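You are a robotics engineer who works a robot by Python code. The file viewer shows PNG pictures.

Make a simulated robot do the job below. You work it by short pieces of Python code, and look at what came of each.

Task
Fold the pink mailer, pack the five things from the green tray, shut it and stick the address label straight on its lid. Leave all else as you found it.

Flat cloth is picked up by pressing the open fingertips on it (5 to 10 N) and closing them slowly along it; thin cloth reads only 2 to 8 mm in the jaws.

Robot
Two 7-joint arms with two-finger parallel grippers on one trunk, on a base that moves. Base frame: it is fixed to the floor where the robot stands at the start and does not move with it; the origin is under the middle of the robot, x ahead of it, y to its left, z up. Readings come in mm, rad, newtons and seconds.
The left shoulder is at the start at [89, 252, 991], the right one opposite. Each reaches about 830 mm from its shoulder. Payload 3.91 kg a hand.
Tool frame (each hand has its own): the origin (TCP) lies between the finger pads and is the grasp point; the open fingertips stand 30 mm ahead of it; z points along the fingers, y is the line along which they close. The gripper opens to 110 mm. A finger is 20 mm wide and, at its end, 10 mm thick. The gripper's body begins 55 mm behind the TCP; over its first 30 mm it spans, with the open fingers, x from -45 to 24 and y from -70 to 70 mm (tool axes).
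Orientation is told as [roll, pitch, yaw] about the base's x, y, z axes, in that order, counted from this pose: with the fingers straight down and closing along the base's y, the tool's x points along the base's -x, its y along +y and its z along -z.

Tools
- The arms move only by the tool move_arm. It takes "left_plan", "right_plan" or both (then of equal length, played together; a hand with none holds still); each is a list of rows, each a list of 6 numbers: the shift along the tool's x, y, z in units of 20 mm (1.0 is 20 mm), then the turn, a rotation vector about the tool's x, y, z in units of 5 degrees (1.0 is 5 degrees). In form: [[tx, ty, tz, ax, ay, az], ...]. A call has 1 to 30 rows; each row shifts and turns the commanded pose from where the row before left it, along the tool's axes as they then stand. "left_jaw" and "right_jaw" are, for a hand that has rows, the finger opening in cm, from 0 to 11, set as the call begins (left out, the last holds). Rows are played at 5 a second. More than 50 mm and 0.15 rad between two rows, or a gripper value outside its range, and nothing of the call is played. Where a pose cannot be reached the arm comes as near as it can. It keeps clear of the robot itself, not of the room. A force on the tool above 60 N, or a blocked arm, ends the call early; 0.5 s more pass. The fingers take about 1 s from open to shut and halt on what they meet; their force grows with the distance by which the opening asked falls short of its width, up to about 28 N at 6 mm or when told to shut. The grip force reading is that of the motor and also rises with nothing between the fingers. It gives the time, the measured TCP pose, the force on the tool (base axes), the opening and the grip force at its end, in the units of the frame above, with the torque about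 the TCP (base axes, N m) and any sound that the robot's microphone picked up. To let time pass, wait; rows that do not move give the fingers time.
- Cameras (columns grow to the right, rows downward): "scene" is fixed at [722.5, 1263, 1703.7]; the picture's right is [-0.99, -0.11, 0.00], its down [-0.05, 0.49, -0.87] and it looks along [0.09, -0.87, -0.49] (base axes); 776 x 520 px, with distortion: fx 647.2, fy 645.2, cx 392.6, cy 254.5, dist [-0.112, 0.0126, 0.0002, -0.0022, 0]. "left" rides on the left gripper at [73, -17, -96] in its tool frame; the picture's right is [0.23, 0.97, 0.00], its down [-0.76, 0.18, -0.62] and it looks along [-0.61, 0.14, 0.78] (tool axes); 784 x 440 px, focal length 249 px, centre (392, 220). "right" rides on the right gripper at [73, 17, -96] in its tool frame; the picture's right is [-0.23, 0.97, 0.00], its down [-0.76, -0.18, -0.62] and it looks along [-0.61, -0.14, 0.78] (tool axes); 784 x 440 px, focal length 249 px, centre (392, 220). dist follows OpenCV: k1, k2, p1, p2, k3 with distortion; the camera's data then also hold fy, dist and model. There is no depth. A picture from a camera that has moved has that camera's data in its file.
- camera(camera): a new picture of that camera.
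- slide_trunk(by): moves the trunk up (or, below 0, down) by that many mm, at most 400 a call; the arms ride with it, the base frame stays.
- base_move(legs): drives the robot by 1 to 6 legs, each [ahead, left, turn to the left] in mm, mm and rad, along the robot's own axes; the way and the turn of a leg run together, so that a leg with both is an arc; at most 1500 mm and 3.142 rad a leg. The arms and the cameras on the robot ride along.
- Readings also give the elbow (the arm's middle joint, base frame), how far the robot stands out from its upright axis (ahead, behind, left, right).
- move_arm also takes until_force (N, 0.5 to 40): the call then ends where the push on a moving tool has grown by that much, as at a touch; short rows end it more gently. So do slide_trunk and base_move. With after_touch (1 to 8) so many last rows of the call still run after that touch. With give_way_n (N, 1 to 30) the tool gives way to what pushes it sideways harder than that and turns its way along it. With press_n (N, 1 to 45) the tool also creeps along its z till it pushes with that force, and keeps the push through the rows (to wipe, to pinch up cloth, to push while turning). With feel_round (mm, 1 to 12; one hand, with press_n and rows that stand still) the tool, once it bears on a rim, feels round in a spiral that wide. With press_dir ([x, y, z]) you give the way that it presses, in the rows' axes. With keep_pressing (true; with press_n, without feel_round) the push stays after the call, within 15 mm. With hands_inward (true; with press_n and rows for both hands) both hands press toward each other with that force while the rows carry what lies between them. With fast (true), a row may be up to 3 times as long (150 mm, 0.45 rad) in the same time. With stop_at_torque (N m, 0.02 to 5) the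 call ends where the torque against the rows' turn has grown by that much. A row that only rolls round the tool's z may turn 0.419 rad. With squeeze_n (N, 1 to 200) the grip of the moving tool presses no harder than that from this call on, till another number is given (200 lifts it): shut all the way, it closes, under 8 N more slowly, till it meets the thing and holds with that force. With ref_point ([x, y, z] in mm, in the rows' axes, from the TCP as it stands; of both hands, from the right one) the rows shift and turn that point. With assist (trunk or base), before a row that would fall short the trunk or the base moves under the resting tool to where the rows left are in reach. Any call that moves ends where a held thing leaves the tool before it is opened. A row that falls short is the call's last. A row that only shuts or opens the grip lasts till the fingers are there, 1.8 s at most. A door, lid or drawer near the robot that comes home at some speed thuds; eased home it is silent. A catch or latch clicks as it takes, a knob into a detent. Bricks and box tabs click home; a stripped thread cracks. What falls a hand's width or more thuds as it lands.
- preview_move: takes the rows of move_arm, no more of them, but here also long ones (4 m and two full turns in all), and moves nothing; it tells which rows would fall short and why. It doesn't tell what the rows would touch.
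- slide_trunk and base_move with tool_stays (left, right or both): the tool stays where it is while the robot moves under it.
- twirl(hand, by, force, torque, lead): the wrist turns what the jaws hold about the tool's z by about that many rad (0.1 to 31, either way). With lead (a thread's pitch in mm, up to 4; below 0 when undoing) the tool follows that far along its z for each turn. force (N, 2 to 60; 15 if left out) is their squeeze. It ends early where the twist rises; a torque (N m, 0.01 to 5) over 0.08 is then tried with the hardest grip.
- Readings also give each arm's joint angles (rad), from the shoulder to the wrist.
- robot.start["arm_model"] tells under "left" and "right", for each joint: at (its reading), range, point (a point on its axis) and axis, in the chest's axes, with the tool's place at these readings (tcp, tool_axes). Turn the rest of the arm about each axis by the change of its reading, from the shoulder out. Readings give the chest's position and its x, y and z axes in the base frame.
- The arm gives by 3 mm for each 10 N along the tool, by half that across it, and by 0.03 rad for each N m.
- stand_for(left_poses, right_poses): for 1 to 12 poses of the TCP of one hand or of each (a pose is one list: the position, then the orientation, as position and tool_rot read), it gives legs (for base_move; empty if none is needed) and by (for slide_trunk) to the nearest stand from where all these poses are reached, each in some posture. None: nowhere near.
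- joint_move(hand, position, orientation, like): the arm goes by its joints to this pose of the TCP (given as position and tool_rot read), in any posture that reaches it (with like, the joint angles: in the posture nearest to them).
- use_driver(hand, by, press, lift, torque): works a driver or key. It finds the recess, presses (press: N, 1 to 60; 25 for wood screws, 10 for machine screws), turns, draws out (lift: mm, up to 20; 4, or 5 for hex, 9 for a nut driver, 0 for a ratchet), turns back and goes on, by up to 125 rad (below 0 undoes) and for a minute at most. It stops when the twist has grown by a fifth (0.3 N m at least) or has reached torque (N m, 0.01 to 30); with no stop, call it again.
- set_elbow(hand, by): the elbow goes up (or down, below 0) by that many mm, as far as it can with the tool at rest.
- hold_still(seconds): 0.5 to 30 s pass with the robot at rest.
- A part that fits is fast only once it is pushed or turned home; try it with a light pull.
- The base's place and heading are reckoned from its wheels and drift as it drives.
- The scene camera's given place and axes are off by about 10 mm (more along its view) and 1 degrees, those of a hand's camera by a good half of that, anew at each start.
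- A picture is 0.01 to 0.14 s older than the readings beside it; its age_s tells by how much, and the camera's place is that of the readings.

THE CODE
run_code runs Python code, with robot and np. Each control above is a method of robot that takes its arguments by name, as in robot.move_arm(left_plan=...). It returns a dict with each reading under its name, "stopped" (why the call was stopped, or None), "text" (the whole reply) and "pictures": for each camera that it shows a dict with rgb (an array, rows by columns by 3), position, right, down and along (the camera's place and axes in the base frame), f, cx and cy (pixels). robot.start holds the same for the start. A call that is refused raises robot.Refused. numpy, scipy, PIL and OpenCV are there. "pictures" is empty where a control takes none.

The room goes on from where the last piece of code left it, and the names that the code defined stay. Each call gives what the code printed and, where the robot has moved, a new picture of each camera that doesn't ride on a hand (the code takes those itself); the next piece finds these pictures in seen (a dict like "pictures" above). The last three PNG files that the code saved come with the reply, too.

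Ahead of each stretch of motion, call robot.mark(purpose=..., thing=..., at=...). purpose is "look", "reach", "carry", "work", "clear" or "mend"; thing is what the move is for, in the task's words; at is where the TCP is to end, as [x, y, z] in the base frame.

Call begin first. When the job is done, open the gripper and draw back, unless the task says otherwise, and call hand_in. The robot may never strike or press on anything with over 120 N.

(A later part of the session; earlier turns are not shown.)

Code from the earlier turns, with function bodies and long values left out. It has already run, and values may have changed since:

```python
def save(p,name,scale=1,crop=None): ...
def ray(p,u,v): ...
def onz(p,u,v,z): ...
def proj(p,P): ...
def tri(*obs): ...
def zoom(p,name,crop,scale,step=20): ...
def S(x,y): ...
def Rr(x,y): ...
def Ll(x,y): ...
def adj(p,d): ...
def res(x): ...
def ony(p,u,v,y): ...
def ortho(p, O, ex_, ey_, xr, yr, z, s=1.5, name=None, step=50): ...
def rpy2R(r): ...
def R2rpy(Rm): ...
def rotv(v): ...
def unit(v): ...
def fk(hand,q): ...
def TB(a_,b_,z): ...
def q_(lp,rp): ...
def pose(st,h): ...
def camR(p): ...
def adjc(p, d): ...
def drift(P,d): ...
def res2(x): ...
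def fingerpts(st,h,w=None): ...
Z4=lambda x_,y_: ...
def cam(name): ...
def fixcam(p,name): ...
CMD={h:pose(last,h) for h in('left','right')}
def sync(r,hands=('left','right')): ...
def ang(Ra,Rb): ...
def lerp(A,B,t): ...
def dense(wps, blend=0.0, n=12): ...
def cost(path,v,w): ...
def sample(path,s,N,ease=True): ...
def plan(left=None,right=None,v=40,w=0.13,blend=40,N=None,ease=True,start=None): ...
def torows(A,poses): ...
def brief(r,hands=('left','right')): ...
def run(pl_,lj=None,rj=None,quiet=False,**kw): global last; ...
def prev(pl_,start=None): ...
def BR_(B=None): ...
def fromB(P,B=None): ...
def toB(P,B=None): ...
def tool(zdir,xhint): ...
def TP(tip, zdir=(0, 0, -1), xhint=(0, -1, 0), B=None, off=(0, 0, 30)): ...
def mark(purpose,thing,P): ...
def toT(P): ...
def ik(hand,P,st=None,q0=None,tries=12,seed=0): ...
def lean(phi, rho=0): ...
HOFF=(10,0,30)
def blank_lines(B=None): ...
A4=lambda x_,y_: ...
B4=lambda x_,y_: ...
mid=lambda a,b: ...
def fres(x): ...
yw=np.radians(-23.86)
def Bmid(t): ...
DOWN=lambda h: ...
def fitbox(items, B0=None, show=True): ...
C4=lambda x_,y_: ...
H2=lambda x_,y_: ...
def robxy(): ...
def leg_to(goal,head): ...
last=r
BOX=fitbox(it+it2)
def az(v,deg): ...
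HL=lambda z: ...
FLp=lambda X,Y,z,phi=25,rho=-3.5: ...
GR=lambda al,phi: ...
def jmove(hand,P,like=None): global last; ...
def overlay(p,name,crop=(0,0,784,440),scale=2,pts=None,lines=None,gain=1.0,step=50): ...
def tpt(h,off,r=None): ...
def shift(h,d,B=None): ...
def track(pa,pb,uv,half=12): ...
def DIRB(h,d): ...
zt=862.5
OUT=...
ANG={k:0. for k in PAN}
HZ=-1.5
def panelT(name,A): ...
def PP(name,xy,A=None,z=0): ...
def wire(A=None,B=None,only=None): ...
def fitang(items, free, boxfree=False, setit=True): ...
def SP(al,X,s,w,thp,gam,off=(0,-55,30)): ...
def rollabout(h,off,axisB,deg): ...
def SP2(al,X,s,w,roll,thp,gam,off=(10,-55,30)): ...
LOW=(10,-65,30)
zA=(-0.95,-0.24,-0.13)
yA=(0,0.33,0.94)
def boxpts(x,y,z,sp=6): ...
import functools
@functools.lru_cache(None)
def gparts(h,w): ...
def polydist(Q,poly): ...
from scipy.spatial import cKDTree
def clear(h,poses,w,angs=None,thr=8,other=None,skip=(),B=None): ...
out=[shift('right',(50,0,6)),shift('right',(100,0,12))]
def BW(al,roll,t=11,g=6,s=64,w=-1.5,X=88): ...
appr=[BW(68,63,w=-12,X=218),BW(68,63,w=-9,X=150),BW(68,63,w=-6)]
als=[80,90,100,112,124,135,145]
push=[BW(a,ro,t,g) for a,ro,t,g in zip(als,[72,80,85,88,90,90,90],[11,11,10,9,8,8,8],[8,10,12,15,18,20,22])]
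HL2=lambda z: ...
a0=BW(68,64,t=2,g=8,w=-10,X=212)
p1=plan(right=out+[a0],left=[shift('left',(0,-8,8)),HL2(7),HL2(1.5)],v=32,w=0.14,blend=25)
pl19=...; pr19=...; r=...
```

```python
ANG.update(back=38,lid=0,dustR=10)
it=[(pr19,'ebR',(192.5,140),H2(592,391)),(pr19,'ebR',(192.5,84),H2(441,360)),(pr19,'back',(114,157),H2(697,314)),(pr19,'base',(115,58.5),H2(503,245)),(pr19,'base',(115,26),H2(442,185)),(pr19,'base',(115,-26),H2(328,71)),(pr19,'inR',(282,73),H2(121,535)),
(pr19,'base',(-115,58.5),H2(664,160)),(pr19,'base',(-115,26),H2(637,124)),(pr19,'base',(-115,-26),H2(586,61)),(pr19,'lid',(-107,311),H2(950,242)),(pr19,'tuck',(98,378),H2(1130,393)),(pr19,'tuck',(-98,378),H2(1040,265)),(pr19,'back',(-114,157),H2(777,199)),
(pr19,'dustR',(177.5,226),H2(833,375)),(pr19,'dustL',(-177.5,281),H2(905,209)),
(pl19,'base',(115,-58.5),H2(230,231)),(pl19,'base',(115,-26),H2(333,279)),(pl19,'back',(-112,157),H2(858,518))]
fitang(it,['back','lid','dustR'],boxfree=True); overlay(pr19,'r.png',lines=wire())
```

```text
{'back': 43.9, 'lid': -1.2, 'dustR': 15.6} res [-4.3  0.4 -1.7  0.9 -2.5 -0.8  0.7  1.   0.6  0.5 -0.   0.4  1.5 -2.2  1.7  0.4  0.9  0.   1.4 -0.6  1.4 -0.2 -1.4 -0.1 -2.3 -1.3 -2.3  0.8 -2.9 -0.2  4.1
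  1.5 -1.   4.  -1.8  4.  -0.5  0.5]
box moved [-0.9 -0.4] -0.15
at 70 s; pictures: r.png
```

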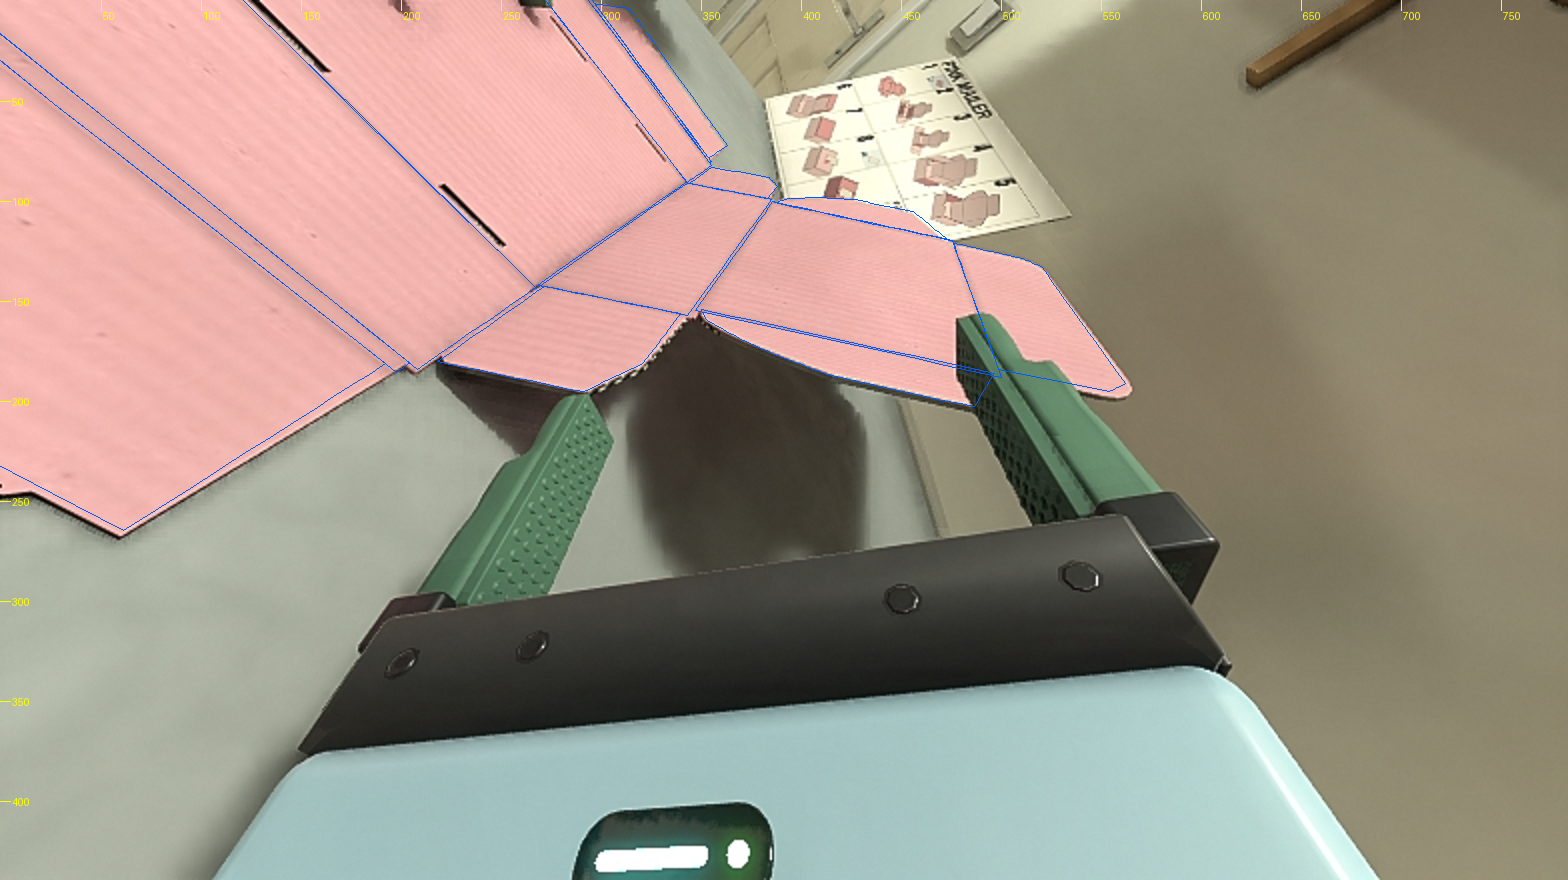

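```python
def virt(dx=0,dy=0,dth=0,st=None):
    st=dict(st or last); p,h=robxy(); Rz=rotv([0,0,np.radians(dth)]); c0=np.array([*p,0]); c1=c0+rotv([0,0,h])@np.array([dx,dy,0.])
    st['chest position']=c1+Rz@(np.array(st['chest position'])-c0); st['chest axes']=(Rz@np.array(st['chest axes']).T).T; return st
def wdist(h,P,st=None):
    st=st or last; S_=np.array(st['chest position'])+np.array(st['chest axes']).T@np.array([20,252 if h=='left' else -252,0.]); return round(float(np.linalg.norm(P[0]-190*P[1][:,2]-S_)))
print('box',toT(BOX['c']).round(0),np.degrees(BOX['h']-yw).round(1),'robot in box',toB([*robxy()[0],zt]).round(0),np.degrees(robxy()[1]-BOX['h']).round(1))
for s_,t_,g_,ro in [(66,6,14,40),(70,4,12,41),(70,6,16,41),(72,3,10,42)]:
    A_=[BW(44,ro,t_,g_,s_,w=-8,X=X) for X in (225,150,92)]
    print(s_,t_,g_,ro,[[wdist('right',P,virt(dth=d)) for P in A_] for d in (0,15,22)]); clear('right',A_,110,thr=9)
print([wdist('left',HL2(0),virt(dth=d)) for d in (0,15,22)])
```

```text
box [-123.  138.] -24.2 robot in box [  35. -457.    0.] 0.8
66 6 14 40 [[702, 691, 689], [648, 635, 630], [628, 612, 606]]
   right ('body', 'table') min 2.8 rows 0 - 2 of 3
   right ('f-tip', 'ebR') min 6.4 rows 1 - 1 of 3
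   right ('f-', 'ebR') min 8.6 rows 1 - 1 of 3
   right ('f-tip', 'back') min 6.4 rows 2 - 2 of 3
   right ('f-tip', 'lid') min 7.1 rows 2 - 2 of 3
   right ('f-', 'back') min 8.6 rows 2 - 2 of 3
70 4 12 41 [[694, 683, 680], [641, 626, 621], [621, 604, 597]]
   right ('body', 'table') min 6.8 rows 0 - 2 of 3
   right ('f-tip', 'ebR') min 6.4 rows 1 - 1 of 3
   right ('f-', 'ebR') min 7.8 rows 1 - 2 of 3
   right ('f+tip', 'lid') min 8.4 rows 2 - 2 of 3
   right ('f-tip', 'back') min 6.4 rows 2 - 2 of 3
   right ('f-tip', 'lid') min 6.7 rows 2 - 2 of 3
   right ('f-tip', 'dustR') min 8.3 rows 2 - 2 of 3
   right ('f-', 'back') min 7.8 rows 2 - 2 of 3
   right ('f-', 'lid') min 8.2 rows 2 - 2 of 3
   right ('f-', 'dustR') min 8.3 rows 2 - 2 of 3
70 6 16 41 [[704, 694, 692], [650, 637, 633], [630, 614, 608]]
   right ('body', 'table') min 8.4 rows 0 - 2 of 3
   right ('f+tip', 'lid') min 6.5 rows 1 - 2 of 3
   right ('f+tip', 'dustR') min 7.7 rows 1 - 1 of 3
   right ('f-tip', 'ebR') min 6.4 rows 1 - 1 of 3
   right ('f-', 'ebR') min 8.7 rows 1 - 1 of 3
   right ('f+', 'lid') min 8.8 rows 2 - 2 of 3
   right ('f-tip', 'back') min 6.4 rows 2 - 2 of 3
   right ('f-tip', 'lid') min 6.6 rows 2 - 2 of 3
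   right ('f-tip', 'dustR') min 8.9 rows 2 - 2 of 3
   right ('f-', 'back') min 8.7 rows 2 - 2 of 3
   right ('f-', 'lid') min 8.8 rows 2 - 2 of 3
   right ('f-', 'dustR') min 8.9 rows 2 - 2 of 3
72 3 10 42 [[688, 676, 673], [635, 620, 614], [615, 598, 590]]
   right ('body', 'table') min 8.2 rows 0 - 2 of 3
   right ('f-tip', 'ebR') min 6.4 rows 1 - 1 of 3
   right ('f-', 'ebR') min 7.4 rows 1 - 2 of 3
   right ('f+tip', 'lid') min 7.0 rows 2 - 2 of 3
   right ('f+', 'lid') min 8.0 rows 2 - 2 of 3
   right ('f-tip', 'back') min 6.4 rows 2 - 2 of 3
   right ('f-tip', 'lid') min 6.6 rows 2 - 2 of 3
   right ('f-tip', 'dustR') min 7.7 rows 2 - 2 of 3
   right ('f-', 'back') min 7.4 rows 2 - 2 of 3
   right ('f-', 'lid') min 7.6 rows 2 - 2 of 3
   right ('f-', 'dustR') min 7.7 rows 2 - 2 of 3
[320, 365, 385]
at 70 s; pictures: none, as the robot has not moved
```

```python
mark('reach','back wall of the pink mailer',BW(44,40,4,14,68,w=-8,X=92))
p,h=robxy(); lg=leg_to(p+25*np.array([np.cos(h),np.sin(h)]),h+np.radians(22)); print(lg)
r=robot.base_move(legs=[lg],tool_stays='both'); last=r; brief(r); print(r['text'])
pr20=cam('right'); pl20=cam('left'); overlay(pr20,'r.png',lines=wire())
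```

```text
[24.692086684479158, -4.79965544298439, 0.3839724354387525]
t 73.7 stopped: None
  left tip(box) [-22.4 -59.3   7.5] err [ 3.3 -1.4 -0.8] 0.005 F(box) [-1.8 -0.8 26.1] T [ 0.41 -0.06 -0.01] w 109.9 0.0
  right tip(box) [207.3 150.4 107.9] err [ 4.2 -1.2  0. ] 0.008 F(box) [-0.2 -0.1  1.2] T [ 0.02 -0.05  0.02] w 110.1 0.1
time_s: 73.7
left_position: [663.7, 207.5, 889.8]
left_tool_rot: [0.0, -0.849, -0.844]
left_contact_force: [0.8, 1.8, 26.1]
left_still pressing with: 25
left_ft_torque: [-0.34, -0.23, -0.01]
left_width: 109.9
left_finger_force: 0.0
left_joint angles: [1.751, -0.016, -2.044, 2.117, -2.8, 1.574, -1.182]
left_elbow: [819.9, 465.9, 1111.1]
right_position: [628.0, -140.8, 973.5]
right_tool_rot: [1.457, 0.451, -0.793]
right_contact_force: [0.1, 0.2, 1.2]
right_ft_torque: [-0.05, 0.02, 0.02]
right_width: 110.1
right_finger_force: 0.1
right_joint angles: [0.681, 1.239, -0.55, 1.386, 2.838, -1.26, 0.209]
right_elbow: [247.9, -125.2, 1082.3]
trunk travel left (down, up): [-447.0, 67.0]
robot x, y, heading: [389.1, 430.1, -0.448]
stands out: [506.0, 280.0, 317.0, 650.0]
chest position: [415.7, 416.4, 1196.5]
chest axes: [[0.8434, -0.4006, -0.3581], [0.4289, 0.9034, -0.0004], [0.3236, -0.1533, 0.9337]]
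at 74 s; pictures: scene, r.png
```

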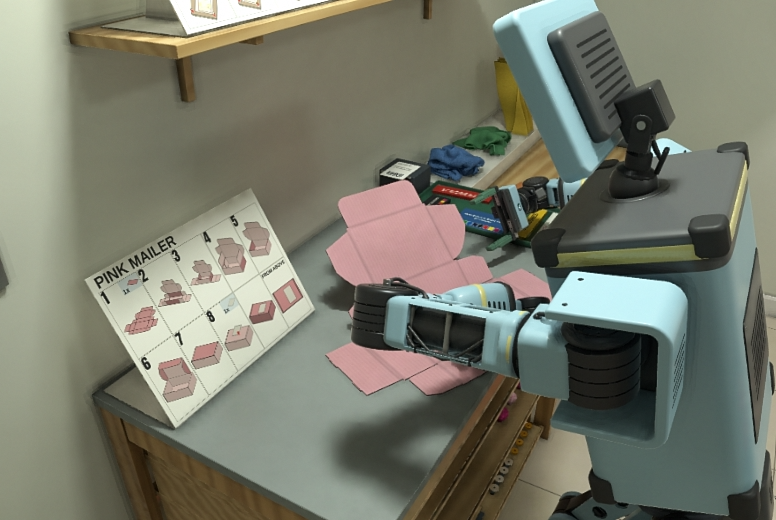

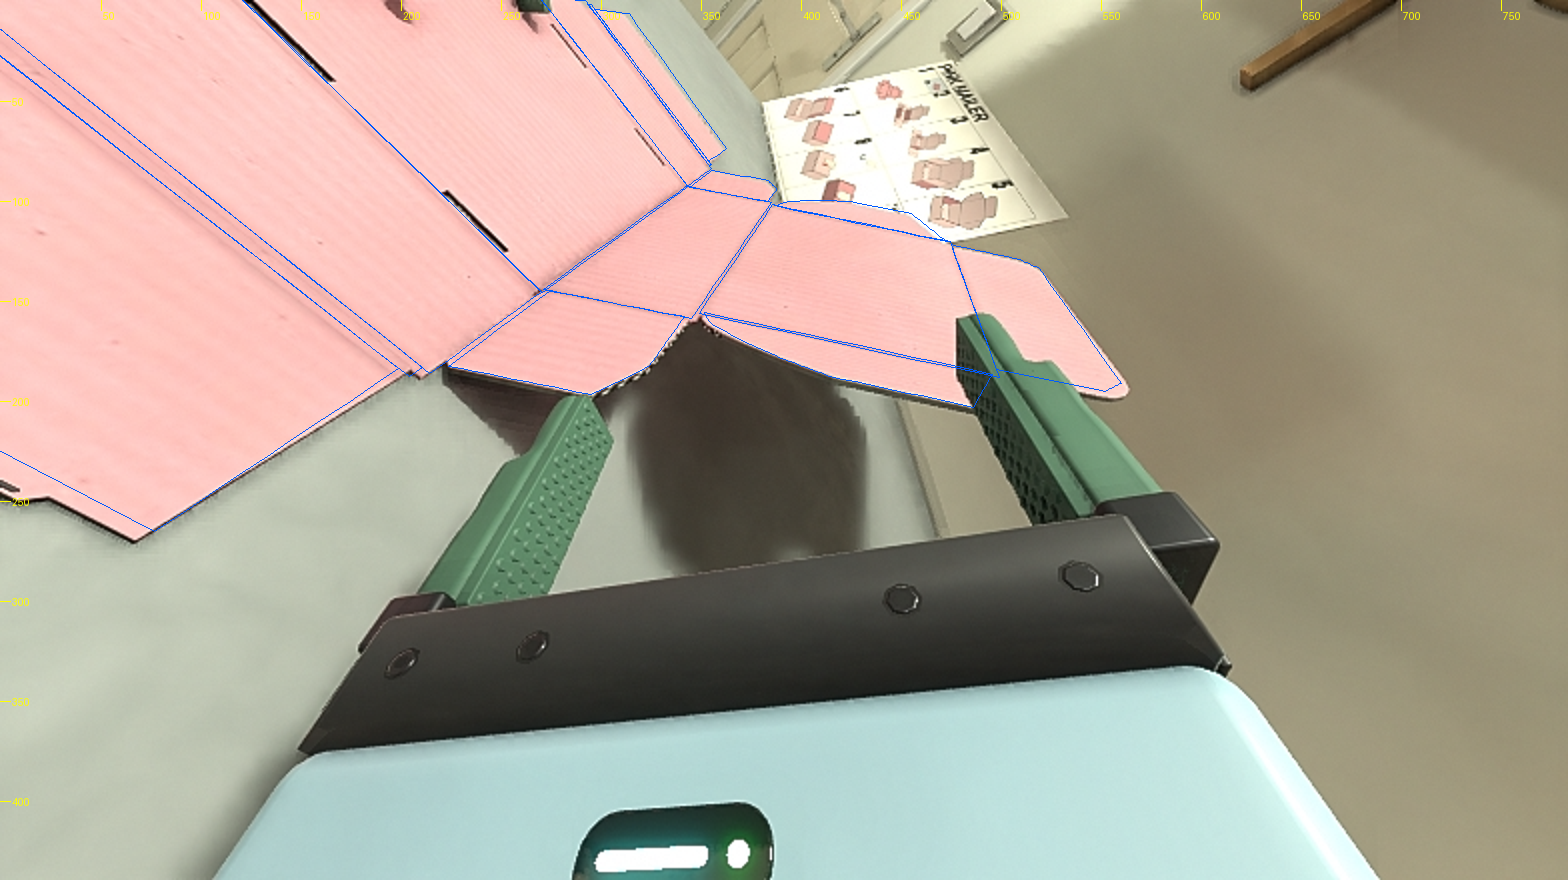

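```python
sync(last,['right'])
appr=[BW(44,40,4,14,68,w=-9,X=228),BW(44,40,4,14,68,w=-8,X=160),BW(44,40,4,14,68,w=-5,X=92)]
als=[52,62,74,86,100,113,126,138]
push=[BW(a,ro,t,g,s_,X=90) for a,ro,t,g,s_ in zip(als,[47,56,66,76,84,88,90,90],[5,7,9,10,10,9,8,8],[13,12,12,12,14,17,20,22],[67,66,65,64,64,64,64,64])]
p1=plan(right=appr,v=30,blend=15); clear('right',p1['right'],110,thr=6)
clear('right',push,110,[{'back':a} for a in als],other=('left',CMD['left'],110),thr=4)
prev(plan(right=appr+push,v=30,blend=10))
outL=[shift('left',(-10,0,10)),shift('left',(-130,-5,16)),shift('left',(-265,0,30))]
p2=plan(left=outL,v=40,blend=10); clear('left',p2['left'],110,[{'back':138,'lid':3}]*len(p2['left']),thr=10,skip=('base',)); prev(p2)
clear('left',[outL[-1]]*3,110,[{'back':a,'lid':3} for a in (150,162,174)],thr=15)
```

```text
right ('f-tip', 'ebR') min 5.2 rows 6 - 7 of 9
   right ('f-tip', 'back') min 3.4 rows 7 - 8 of 9
   right ('f-tip', 'lid') min 3.9 rows 7 - 8 of 9
   right ('f-tip', 'dustR') min 5.2 rows 7 - 8 of 9
   right ('f-', 'ebR') min 5.2 rows 7 - 8 of 9
   right ('f-', 'back') min 4.8 rows 8 - 8 of 9
   right ('f-', 'lid') min 5.4 rows 8 - 8 of 9
   right ('f-', 'dustR') min 5.6 rows 8 - 8 of 9
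   right ('f-tip', 'back') min 0.0 rows 0 - 7 of 8
   right ('f-tip', 'lid') min 1.0 rows 0 - 3 of 8
   right ('f-tip', 'dustR') min 3.4 rows 0 - 0 of 8
   right ('f-', 'back') min 1.7 rows 0 - 7 of 8
   right ('f-', 'lid') min 2.6 rows 0 - 1 of 8
   right ('f-', 'ebR') min 2.7 rows 0 - 1 of 8
   right ('f-', 'dustR') min 3.5 rows 0 - 0 of 8
17 rows: every row is in reach
   left clear
8 rows: left hand would fall short: row 5, 6, 7, 8 (row 5: joint 5 at its end (1 is at the shoulder); short by 33.0 mm and 0.0 rad; another posture of the arm reaches the last pose; with assist the robot looks for a place from which the rows are in reach)
   left clear
at 74 s; pictures: scene
```

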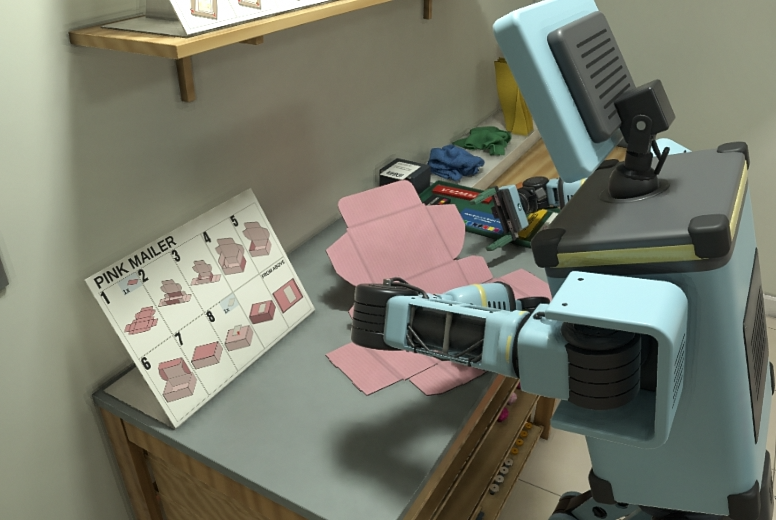

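```python
def HLg(X,Y,z,ph,a): return TP((X,Y,z),az(lean(ph),a),az((0,-1,0),a),off=HOFF)
for w_ in ([HLg(-35,-66,10,48,0),HLg(-150,-80,16,42,-15),HLg(-280,-70,30,32,-25)],[HLg(-35,-66,10,48,0),HLg(-140,-85,14,46,-25),HLg(-255,-75,25,42,-50)],[HLg(-35,-66,10,48,0),HLg(-160,-75,16,44,0),HLg(-290,-60,30,30,0)]):
    p2=plan(left=w_,v=40,blend=20); clear('left',p2['left'],110,[{'back':138,'lid':3}]*len(p2['left']),thr=12,skip=('base','table','front','outL','efL')); prev(p2); clear('left',[w_[-1]]*3,110,[{'back':a,'lid':3} for a in (150,162,174)],thr=15)
```

```text
left clear
8 rows: every row is in reach
   left clear
   left clear
9 rows: left hand would fall short: row 3, 4, 5 (row 3: joint 5 at its end (1 is at the shoulder); short by 6.0 mm and 0.017 rad; another posture of the arm reaches the last pose; with assist the robot looks for a place from which the rows are in reach)
   left clear
   left ('body', 'dustL') min 0.0 rows 4 - 5 of 8
8 rows: every row is in reach
   left clear
at 74 s; pictures: scene
```

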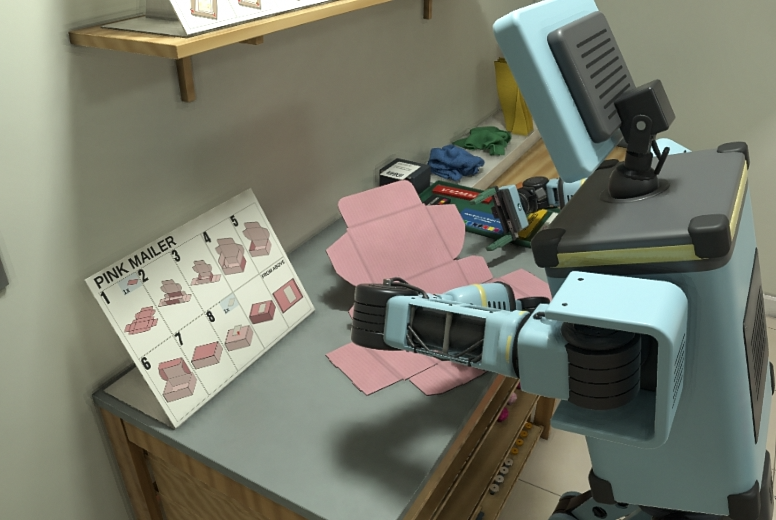

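```python
push.append(BW(143,90,8,23,64,X=90))
mark('work','back wall of the pink mailer',push[-1])
pa=plan(right=appr,v=30,blend=15); pb=plan(right=push,v=11,w=0.1,blend=4,start={'right':appr[-1]})
r=run({'right':pa['right']+pb['right']}); print(tpt('right',LOW))
ANG.update(back=143,lid=3)
pr21=cam('right'); pl21=cam('left'); overlay(pr21,'r.png',lines=wire()); overlay(pl21,'l.png',lines=wire())
```

```text
t 79.3 stopped: None
  left tip(box) [-22.1 -59.    7.5] err [ 3.6 -1.1 -0.8] 0.005 F(box) [-0.3  0.6 25.2] T [ 0.43 -0.06 -0.04] w 109.9 0.0
  right tip(box) [63.8 38.2 99.8] err [0.3 1.5 1.4] 0.014 F(box) [-0.5  2.2  7.3] T [0.07 0.12 0.03] w 108.6 0.0
  > right joints allow a turn about the tool's z of: [2.793, -3.491]
[89.6609 32.541  39.5672]
at 79 s; pictures: scene, r.png, l.png
```

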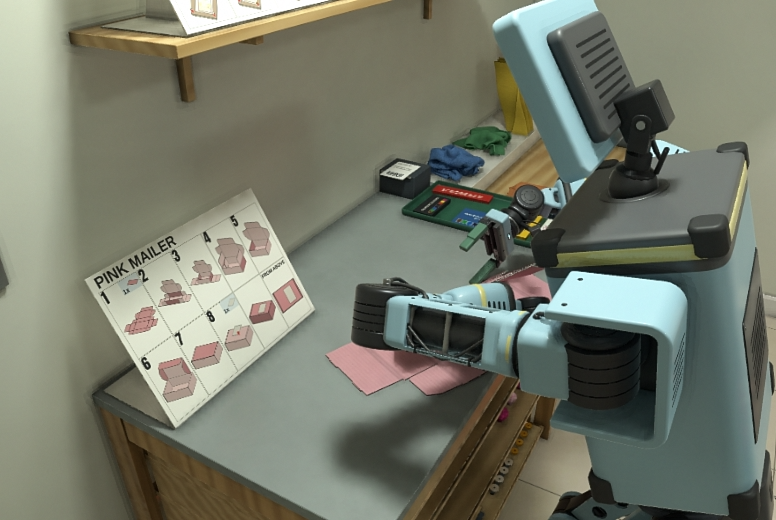

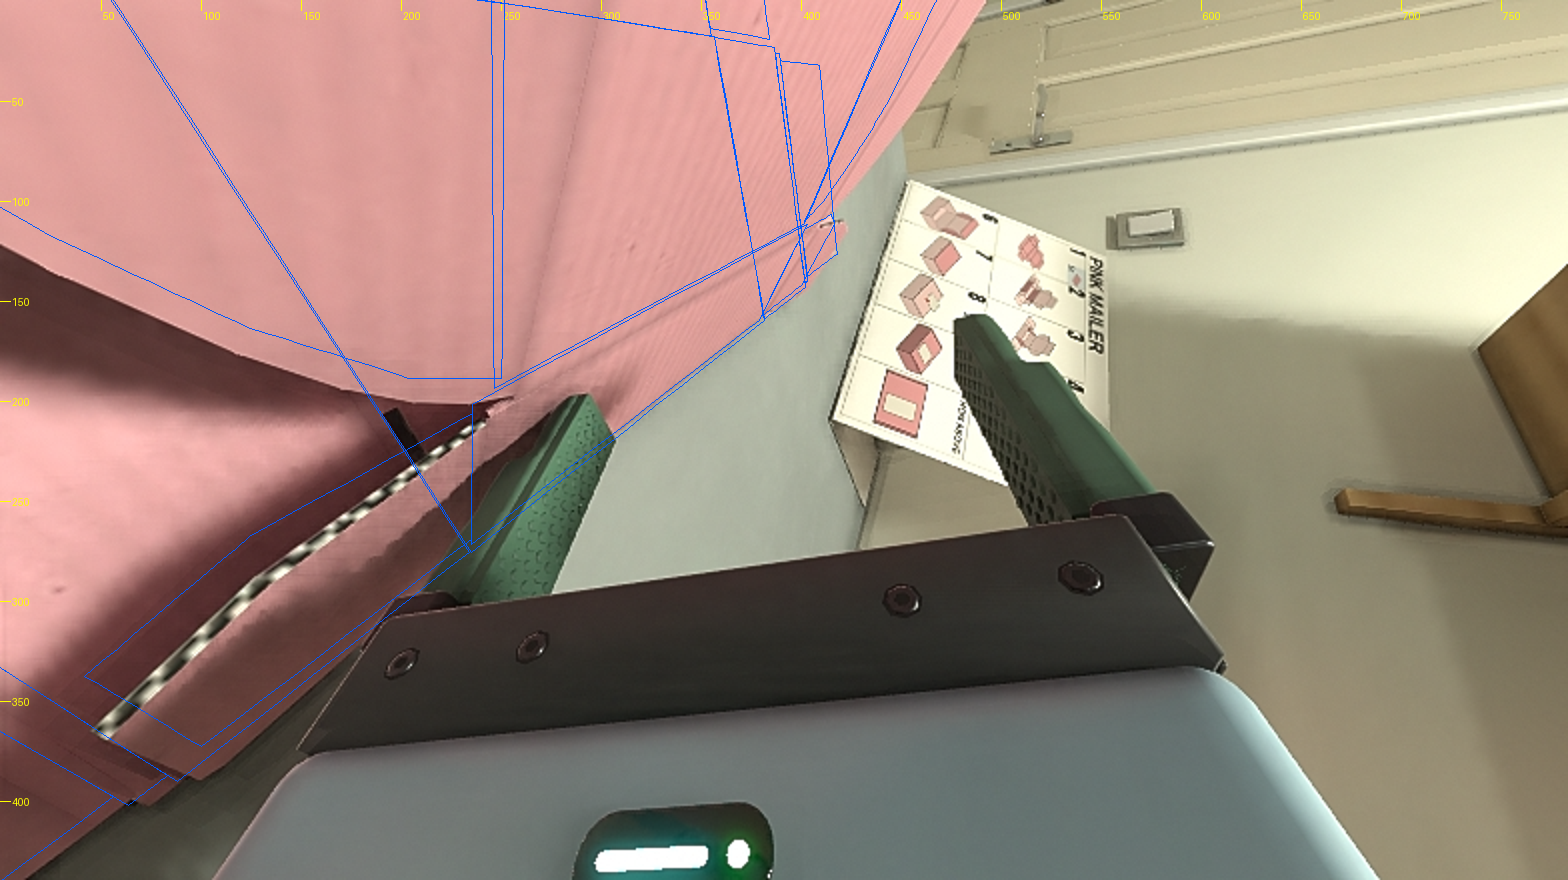

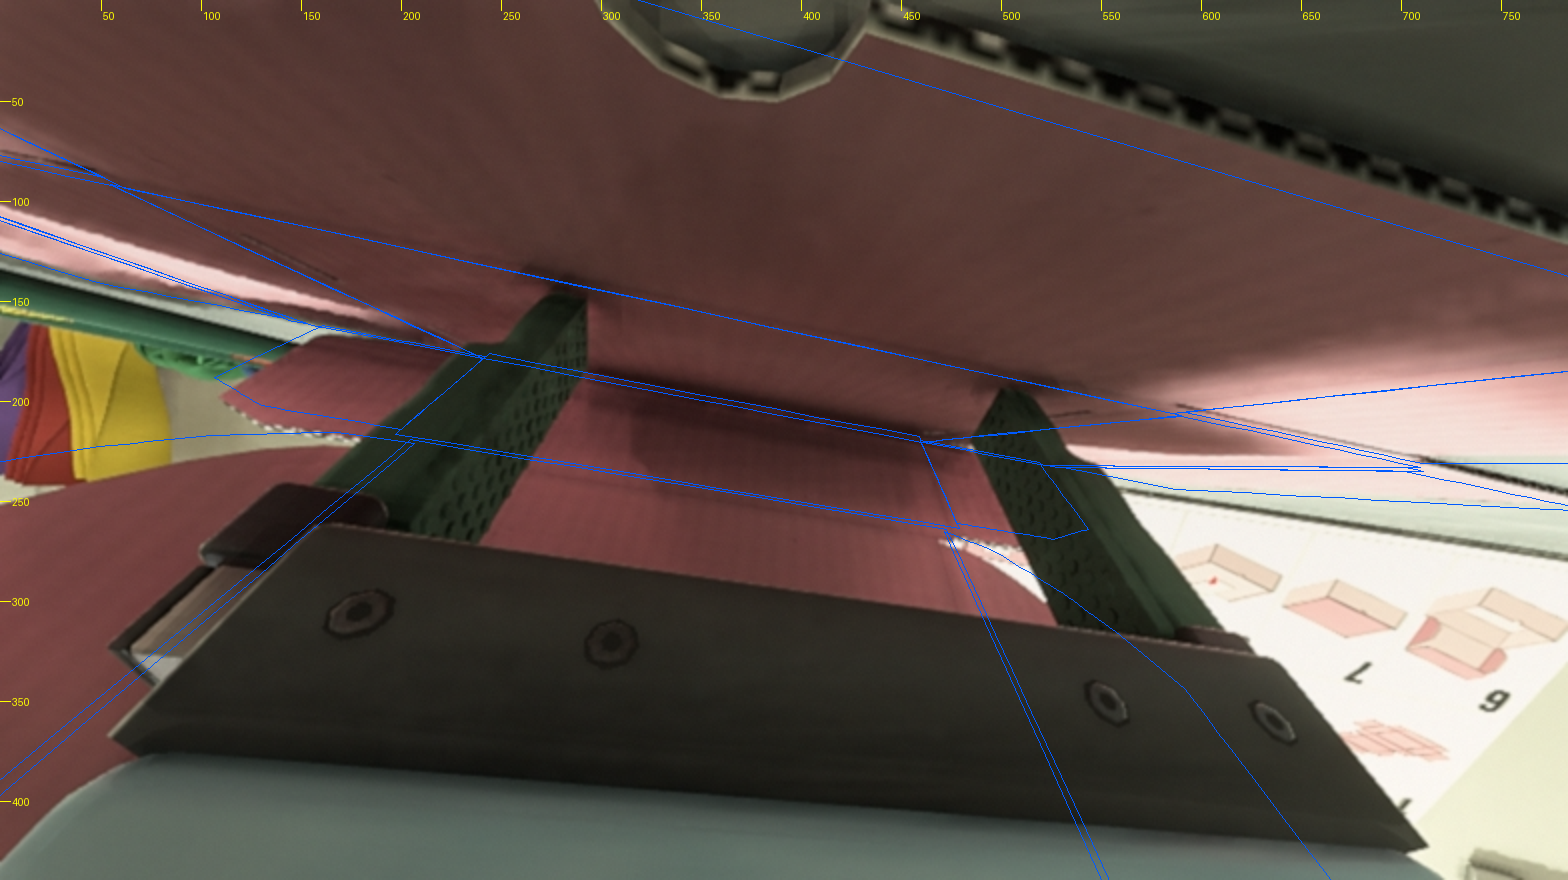

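```python
outL=[HLg(-33,-66,11,48,0),HLg(-150,-82,16,42,-15),HLg(-280,-70,30,32,-25)]
mark('clear','pink mailer',outL[-1])
CMD['left']=(pose(last,'left')[0]-np.array([0,0,5.]),pose(last,'left')[1])
r=run(plan(left=outL,v=38,blend=15)); sync(r,['left'])
pr22=cam('right')
push2=[BW(a,90,8,g,64,X=90) for a,g in [(150,25),(157,27),(164,29),(171,30)]]
clear('right',push2,110,[{'back':a} for a in (148,155,162,170)],thr=6,skip=('back',))
mark('work','back wall of the pink mailer',push2[-1])
if last['right_contact_force'][2]>4:
    r=run(plan(right=push2,v=5,blend=2,ease=False),until_force=12); print(tpt('right',LOW))
ANG.update(back=168,lid=3)
pr23=cam('right'); pl23=cam('left'); overlay(pr23,'r.png',lines=wire()); overlay(pl23,'l.png',lines=wire())
```

```text
t 81.7 stopped: None
  left tip(box) [-279.6  -60.4   31.7] err [-3.2  2.6 -3.2] 0.025 F(box) [ 0.4 -0.1  0.5] T [ 0.   -0.01  0.01] w 109.9 0.0
  right tip(box) [63.5 38.  97.9] err [-0.1  1.5 -0.4] 0.006 F(box) [-0.1 -0.1  6.8] T [-0.07  0.05  0.  ] w 108.7 0.1
  > left joints allow a turn about the tool's z of: [0.873, -5.76]
   right ('f-', 'ebR') min 4.0 rows 0 - 2 of 4
t 83.0 stopped: stopped in row 4 (right hand): the force on the tool changed by as much as was asked; the commanded pose now lies on the row's line, as far along as the tool got
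  left tip(box) [-279.   -60.4   31.8] err [0.7 0.  0.1] 0.003 F(box) [ 0.1  0.  -0.3] T [ 0.03  0.03 -0.01] w 109.9 0.0
  right tip(box) [60.7 33.7 94.8] err [0. 0. 0.] 0.0 F(box) [-1.1  1.1  7.4] T [0.05 0.12 0.  ] w 108.6 0.0
  > right joints allow a turn about the tool's z of: [2.618, -3.665]
  > stopped in row 4 (right hand): the force on the tool changed by as much as was asked; the commanded pose now lies on the row's line, as far along as the tool got
[89.7167 28.3704 36.0568]
at 83 s; pictures: scene, r.png, l.png
```

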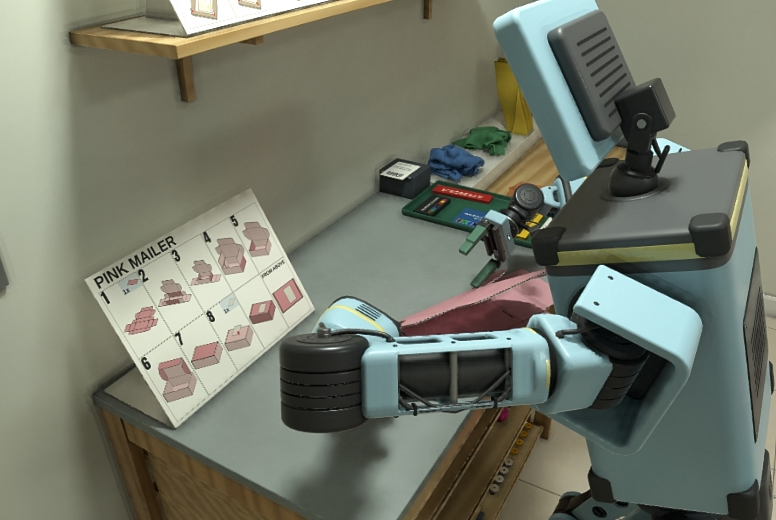

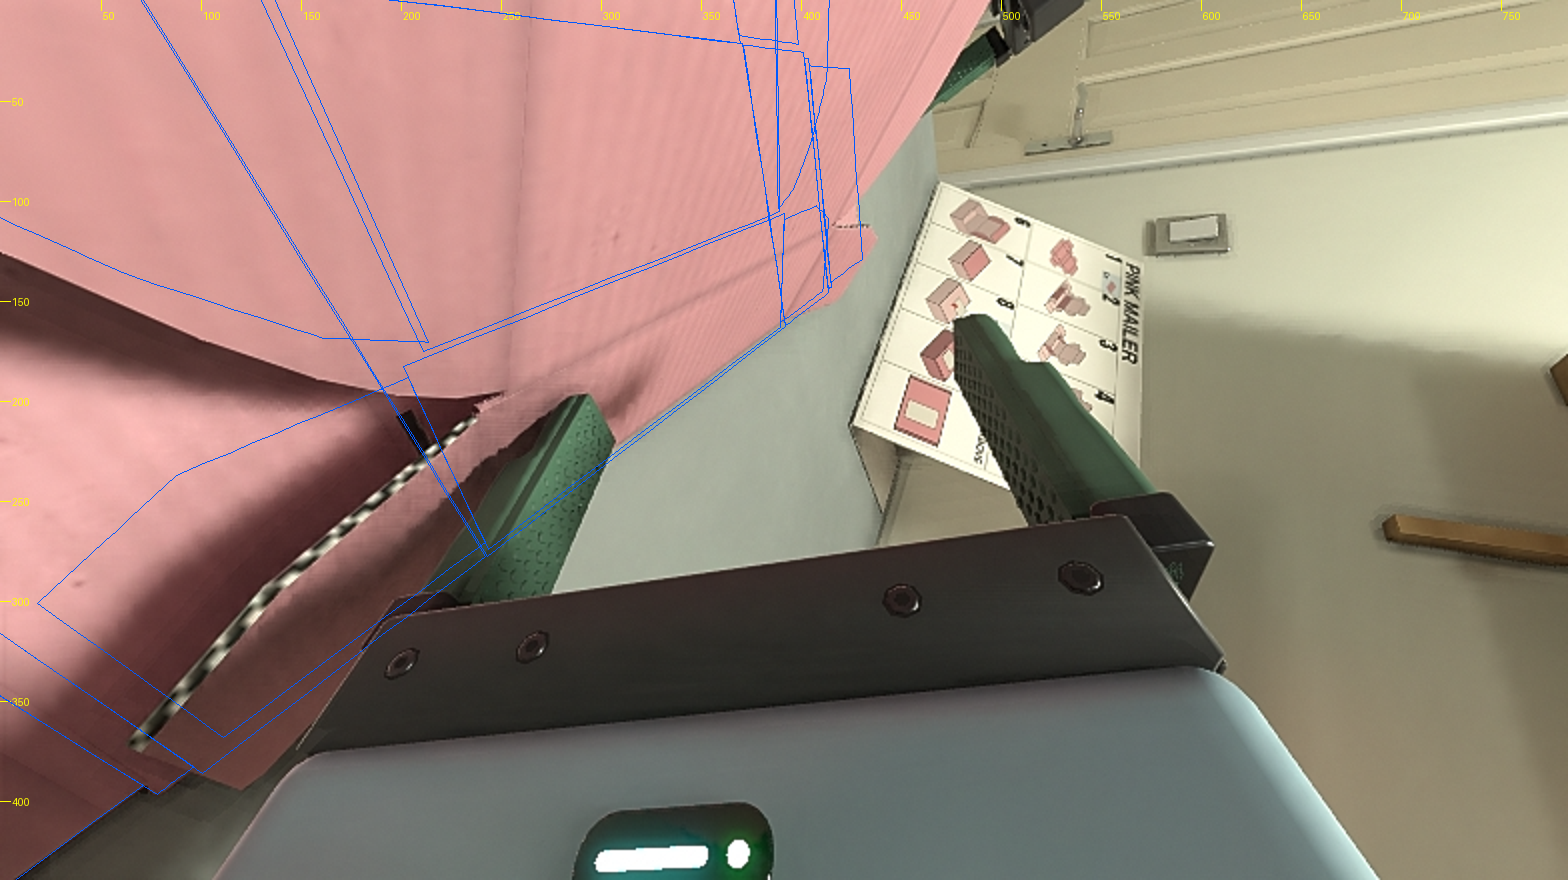

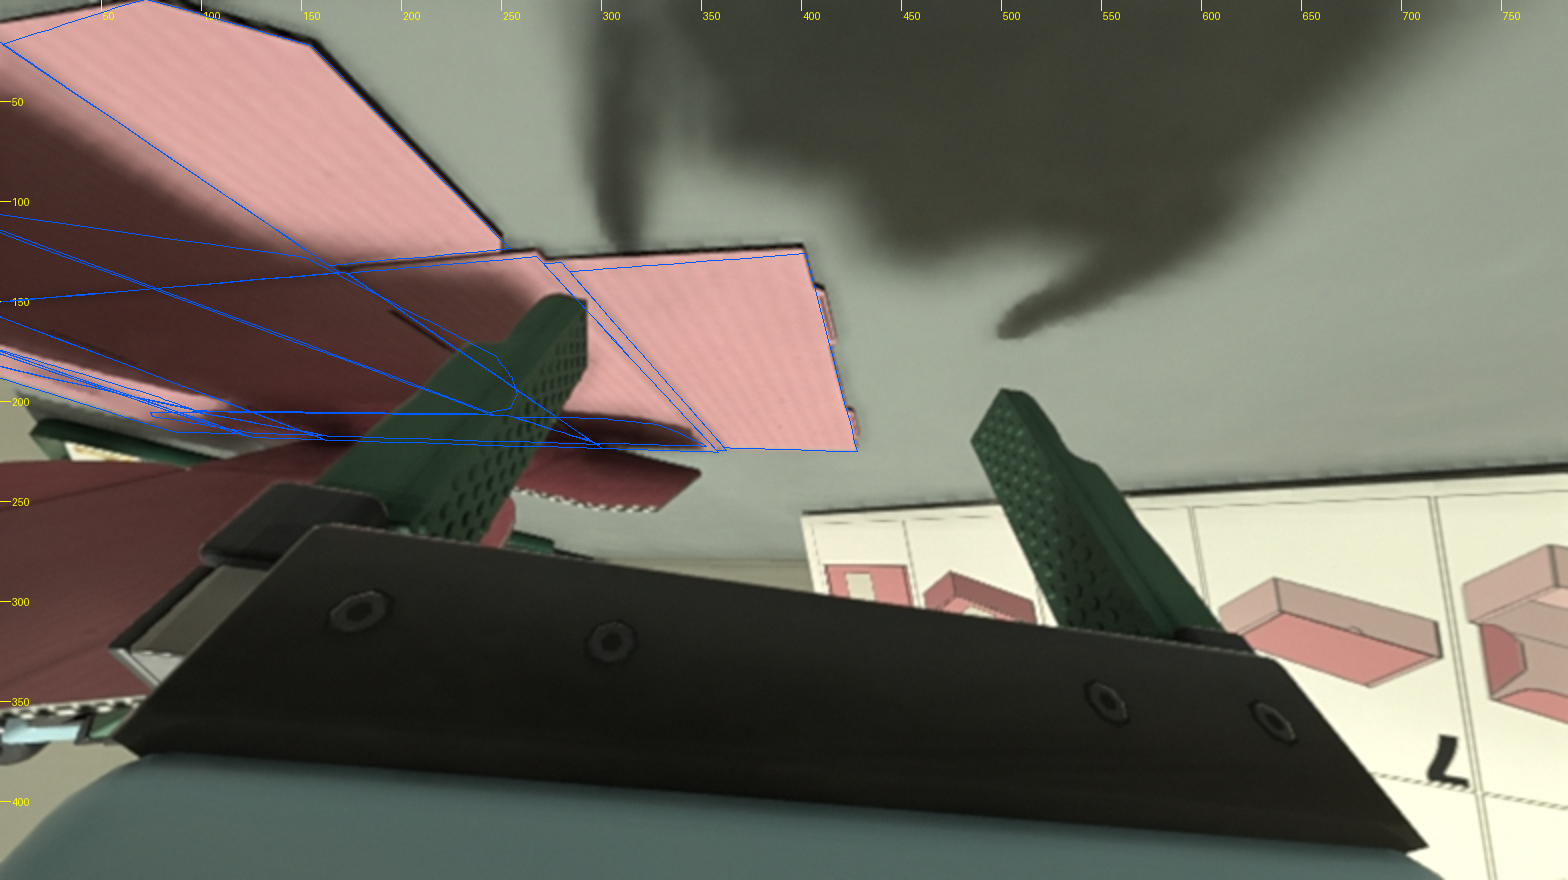

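```python
ANG.update(back=140)
it=[(pl23,'ebL',(-192.5,140),H2(700,471)),(pl23,'ebL',(-166.5,152.5),H2(655,511)),(pl23,'inL',(-282,73),H2(857,451)),(pl23,'inL',(-282,-73),H2(804,247)),(pl23,'efL',(-166.5,-152.5),H2(147,0)),(pl23,'efL',(-192.5,-140),H2(311,45)),
(pr23,'ebR',(192.5,140),H2(137,745)),(pr23,'ebR',(166.5,152.5),H2(272,590)),(pr23,'ebR',(192.5,84),H2(242,788)),(pr23,'lid',(109,160),H2(503,396)),(pr23,'base',(115,26),H2(405,413))]
for hz in (-1.5,0,1.5,3):
    HZ=hz; print(hz); fitang(it,['back'],boxfree=True,setit=False)
HZ=0.; fitang(it,['back'],boxfree=True)
overlay(pr23,'r.png',lines=wire()); overlay(pl23,'l.png',(100,100,480,300),4,lines=wire())
```

```text
-1.5
{'back': 142.6} res [-20.    4.1 -28.4 -12.8   0.6   0.3  -1.    3.1  -1.    2.5  -1.3   2.3  -0.8 -25.5   6.3 -12.8  -1.  -20.4   9.8   5.1  11.9   7.8]
box moved [0.3 2.4] 0.55
0
{'back': 142.4} res [-20.5   7.2 -29.   -9.6   0.1   0.4  -1.    3.5  -1.1   2.1  -1.1   2.1  -0.8 -22.    8.  -10.7  -0.9 -17.6  12.8   5.9  10.4   6.7]
box moved [0.6 1.7] 0.36
1.5
{'back': 142.2} res [-21.1  10.4 -29.6  -6.4  -0.4   0.4  -1.    3.8  -1.2   1.6  -0.9   2.   -0.7 -18.3   9.8  -8.4  -0.8 -14.7  15.8   6.8   9.    5.5]
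box moved [0.9 1. ] 0.17
3
{'back': 141.9} res [-21.6  13.5 -30.2  -3.2  -0.9   0.5  -1.2   4.2  -1.3   1.4  -0.8   2.   -0.7 -14.1  11.6  -5.7  -0.8 -11.4  18.9   7.9   7.4   4.6]
box moved [1.3 0.4] -0.01
{'back': 142.4} res [-20.5   7.2 -29.   -9.6   0.1   0.4  -1.    3.5  -1.1   2.1  -1.1   2.1  -0.8 -22.    8.  -10.7  -0.9 -17.6  12.8   5.9  10.4   6.7]
box moved [0.6 1.7] 0.36
at 83 s; pictures: r.png, l.png
```

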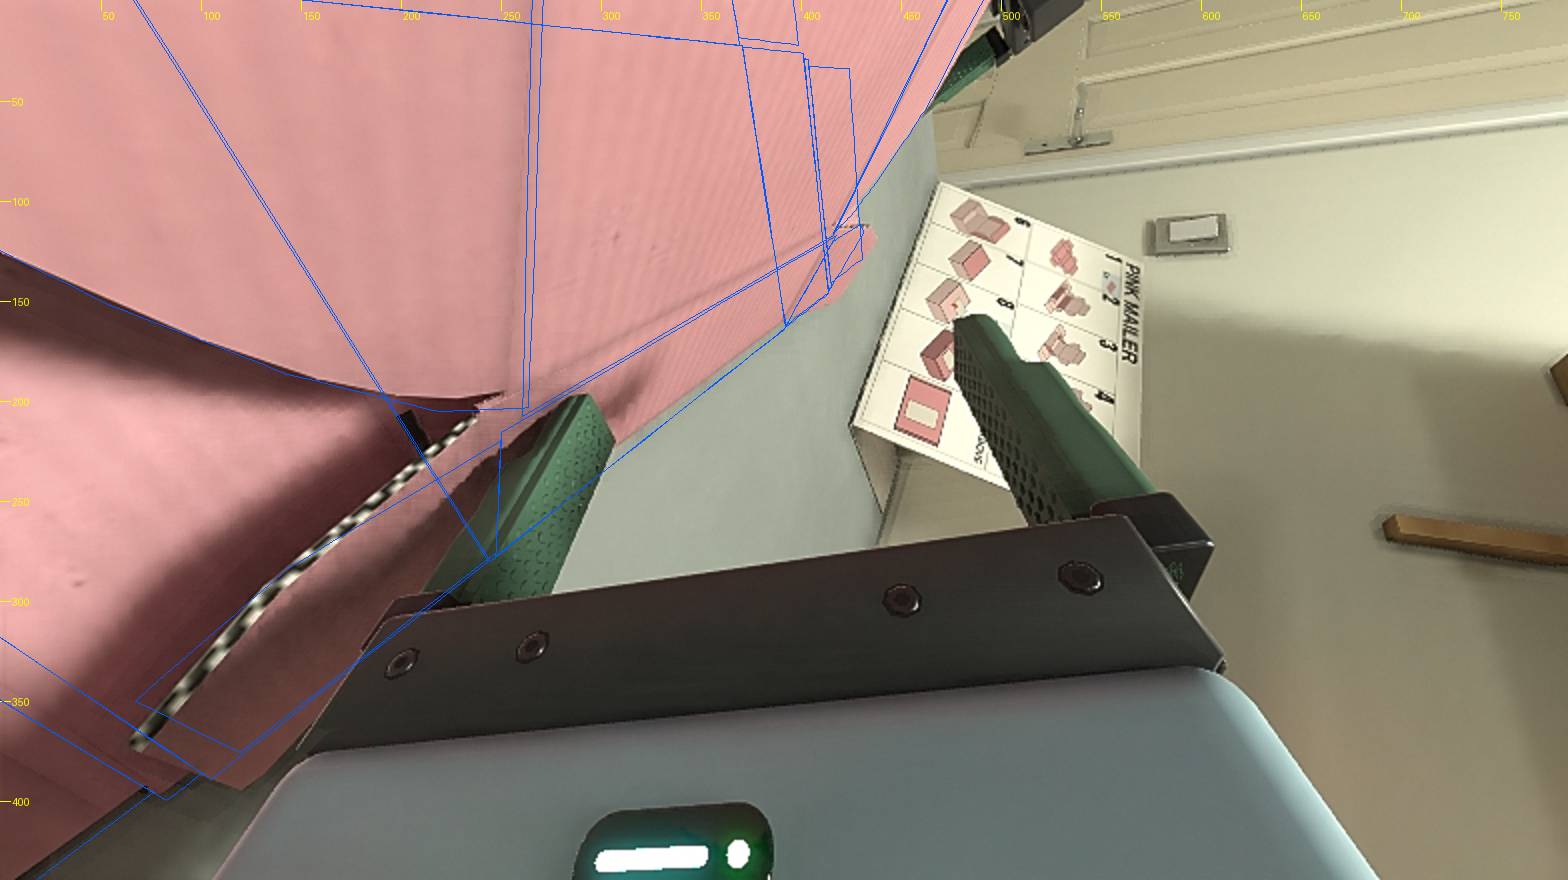

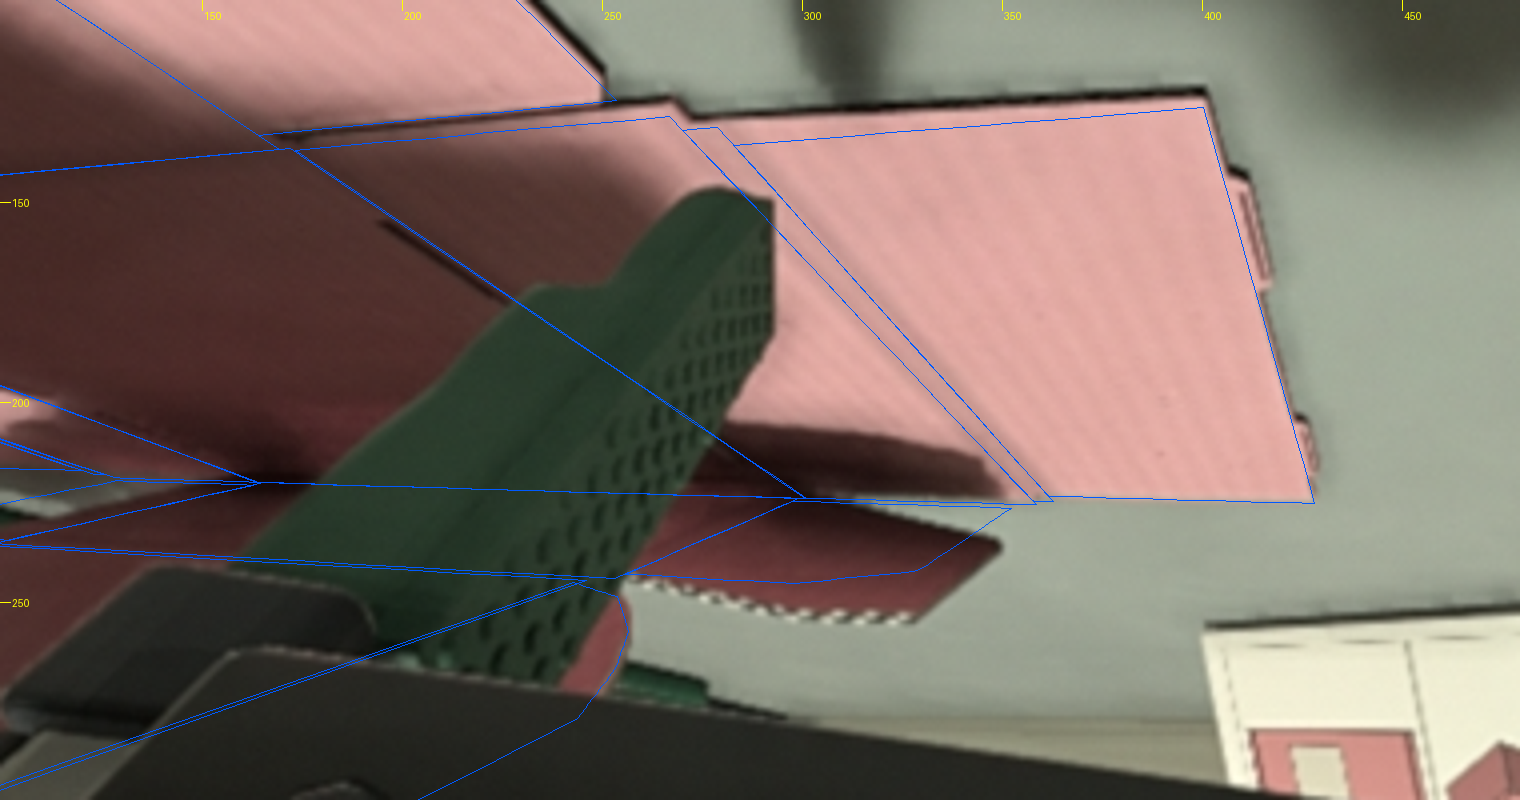

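```python
HZ=-1.5
for i in range(3):
    r=robot.hold_still(seconds=1.5); last=r; print([l for l in r['text'].split('\n') if 'right_mean' in l or 'right_contact' in l or 'right_ft' in l])
```

```text
['right_contact_force: [2.1, 0.7, 9.0]', 'right_mean force: [2.34, 0.87, 8.75]', 'right_ft_torque: [0.13, -0.08, -0.01]']
['right_contact_force: [2.7, 1.8, 8.1]', 'right_mean force: [2.56, 1.01, 8.83]', 'right_ft_torque: [0.12, -0.11, -0.01]']
['right_contact_force: [2.5, 1.2, 7.5]', 'right_mean force: [2.42, 1.31, 8.61]', 'right_ft_torque: [0.09, -0.11, -0.03]']
at 88 s; pictures: scene
```

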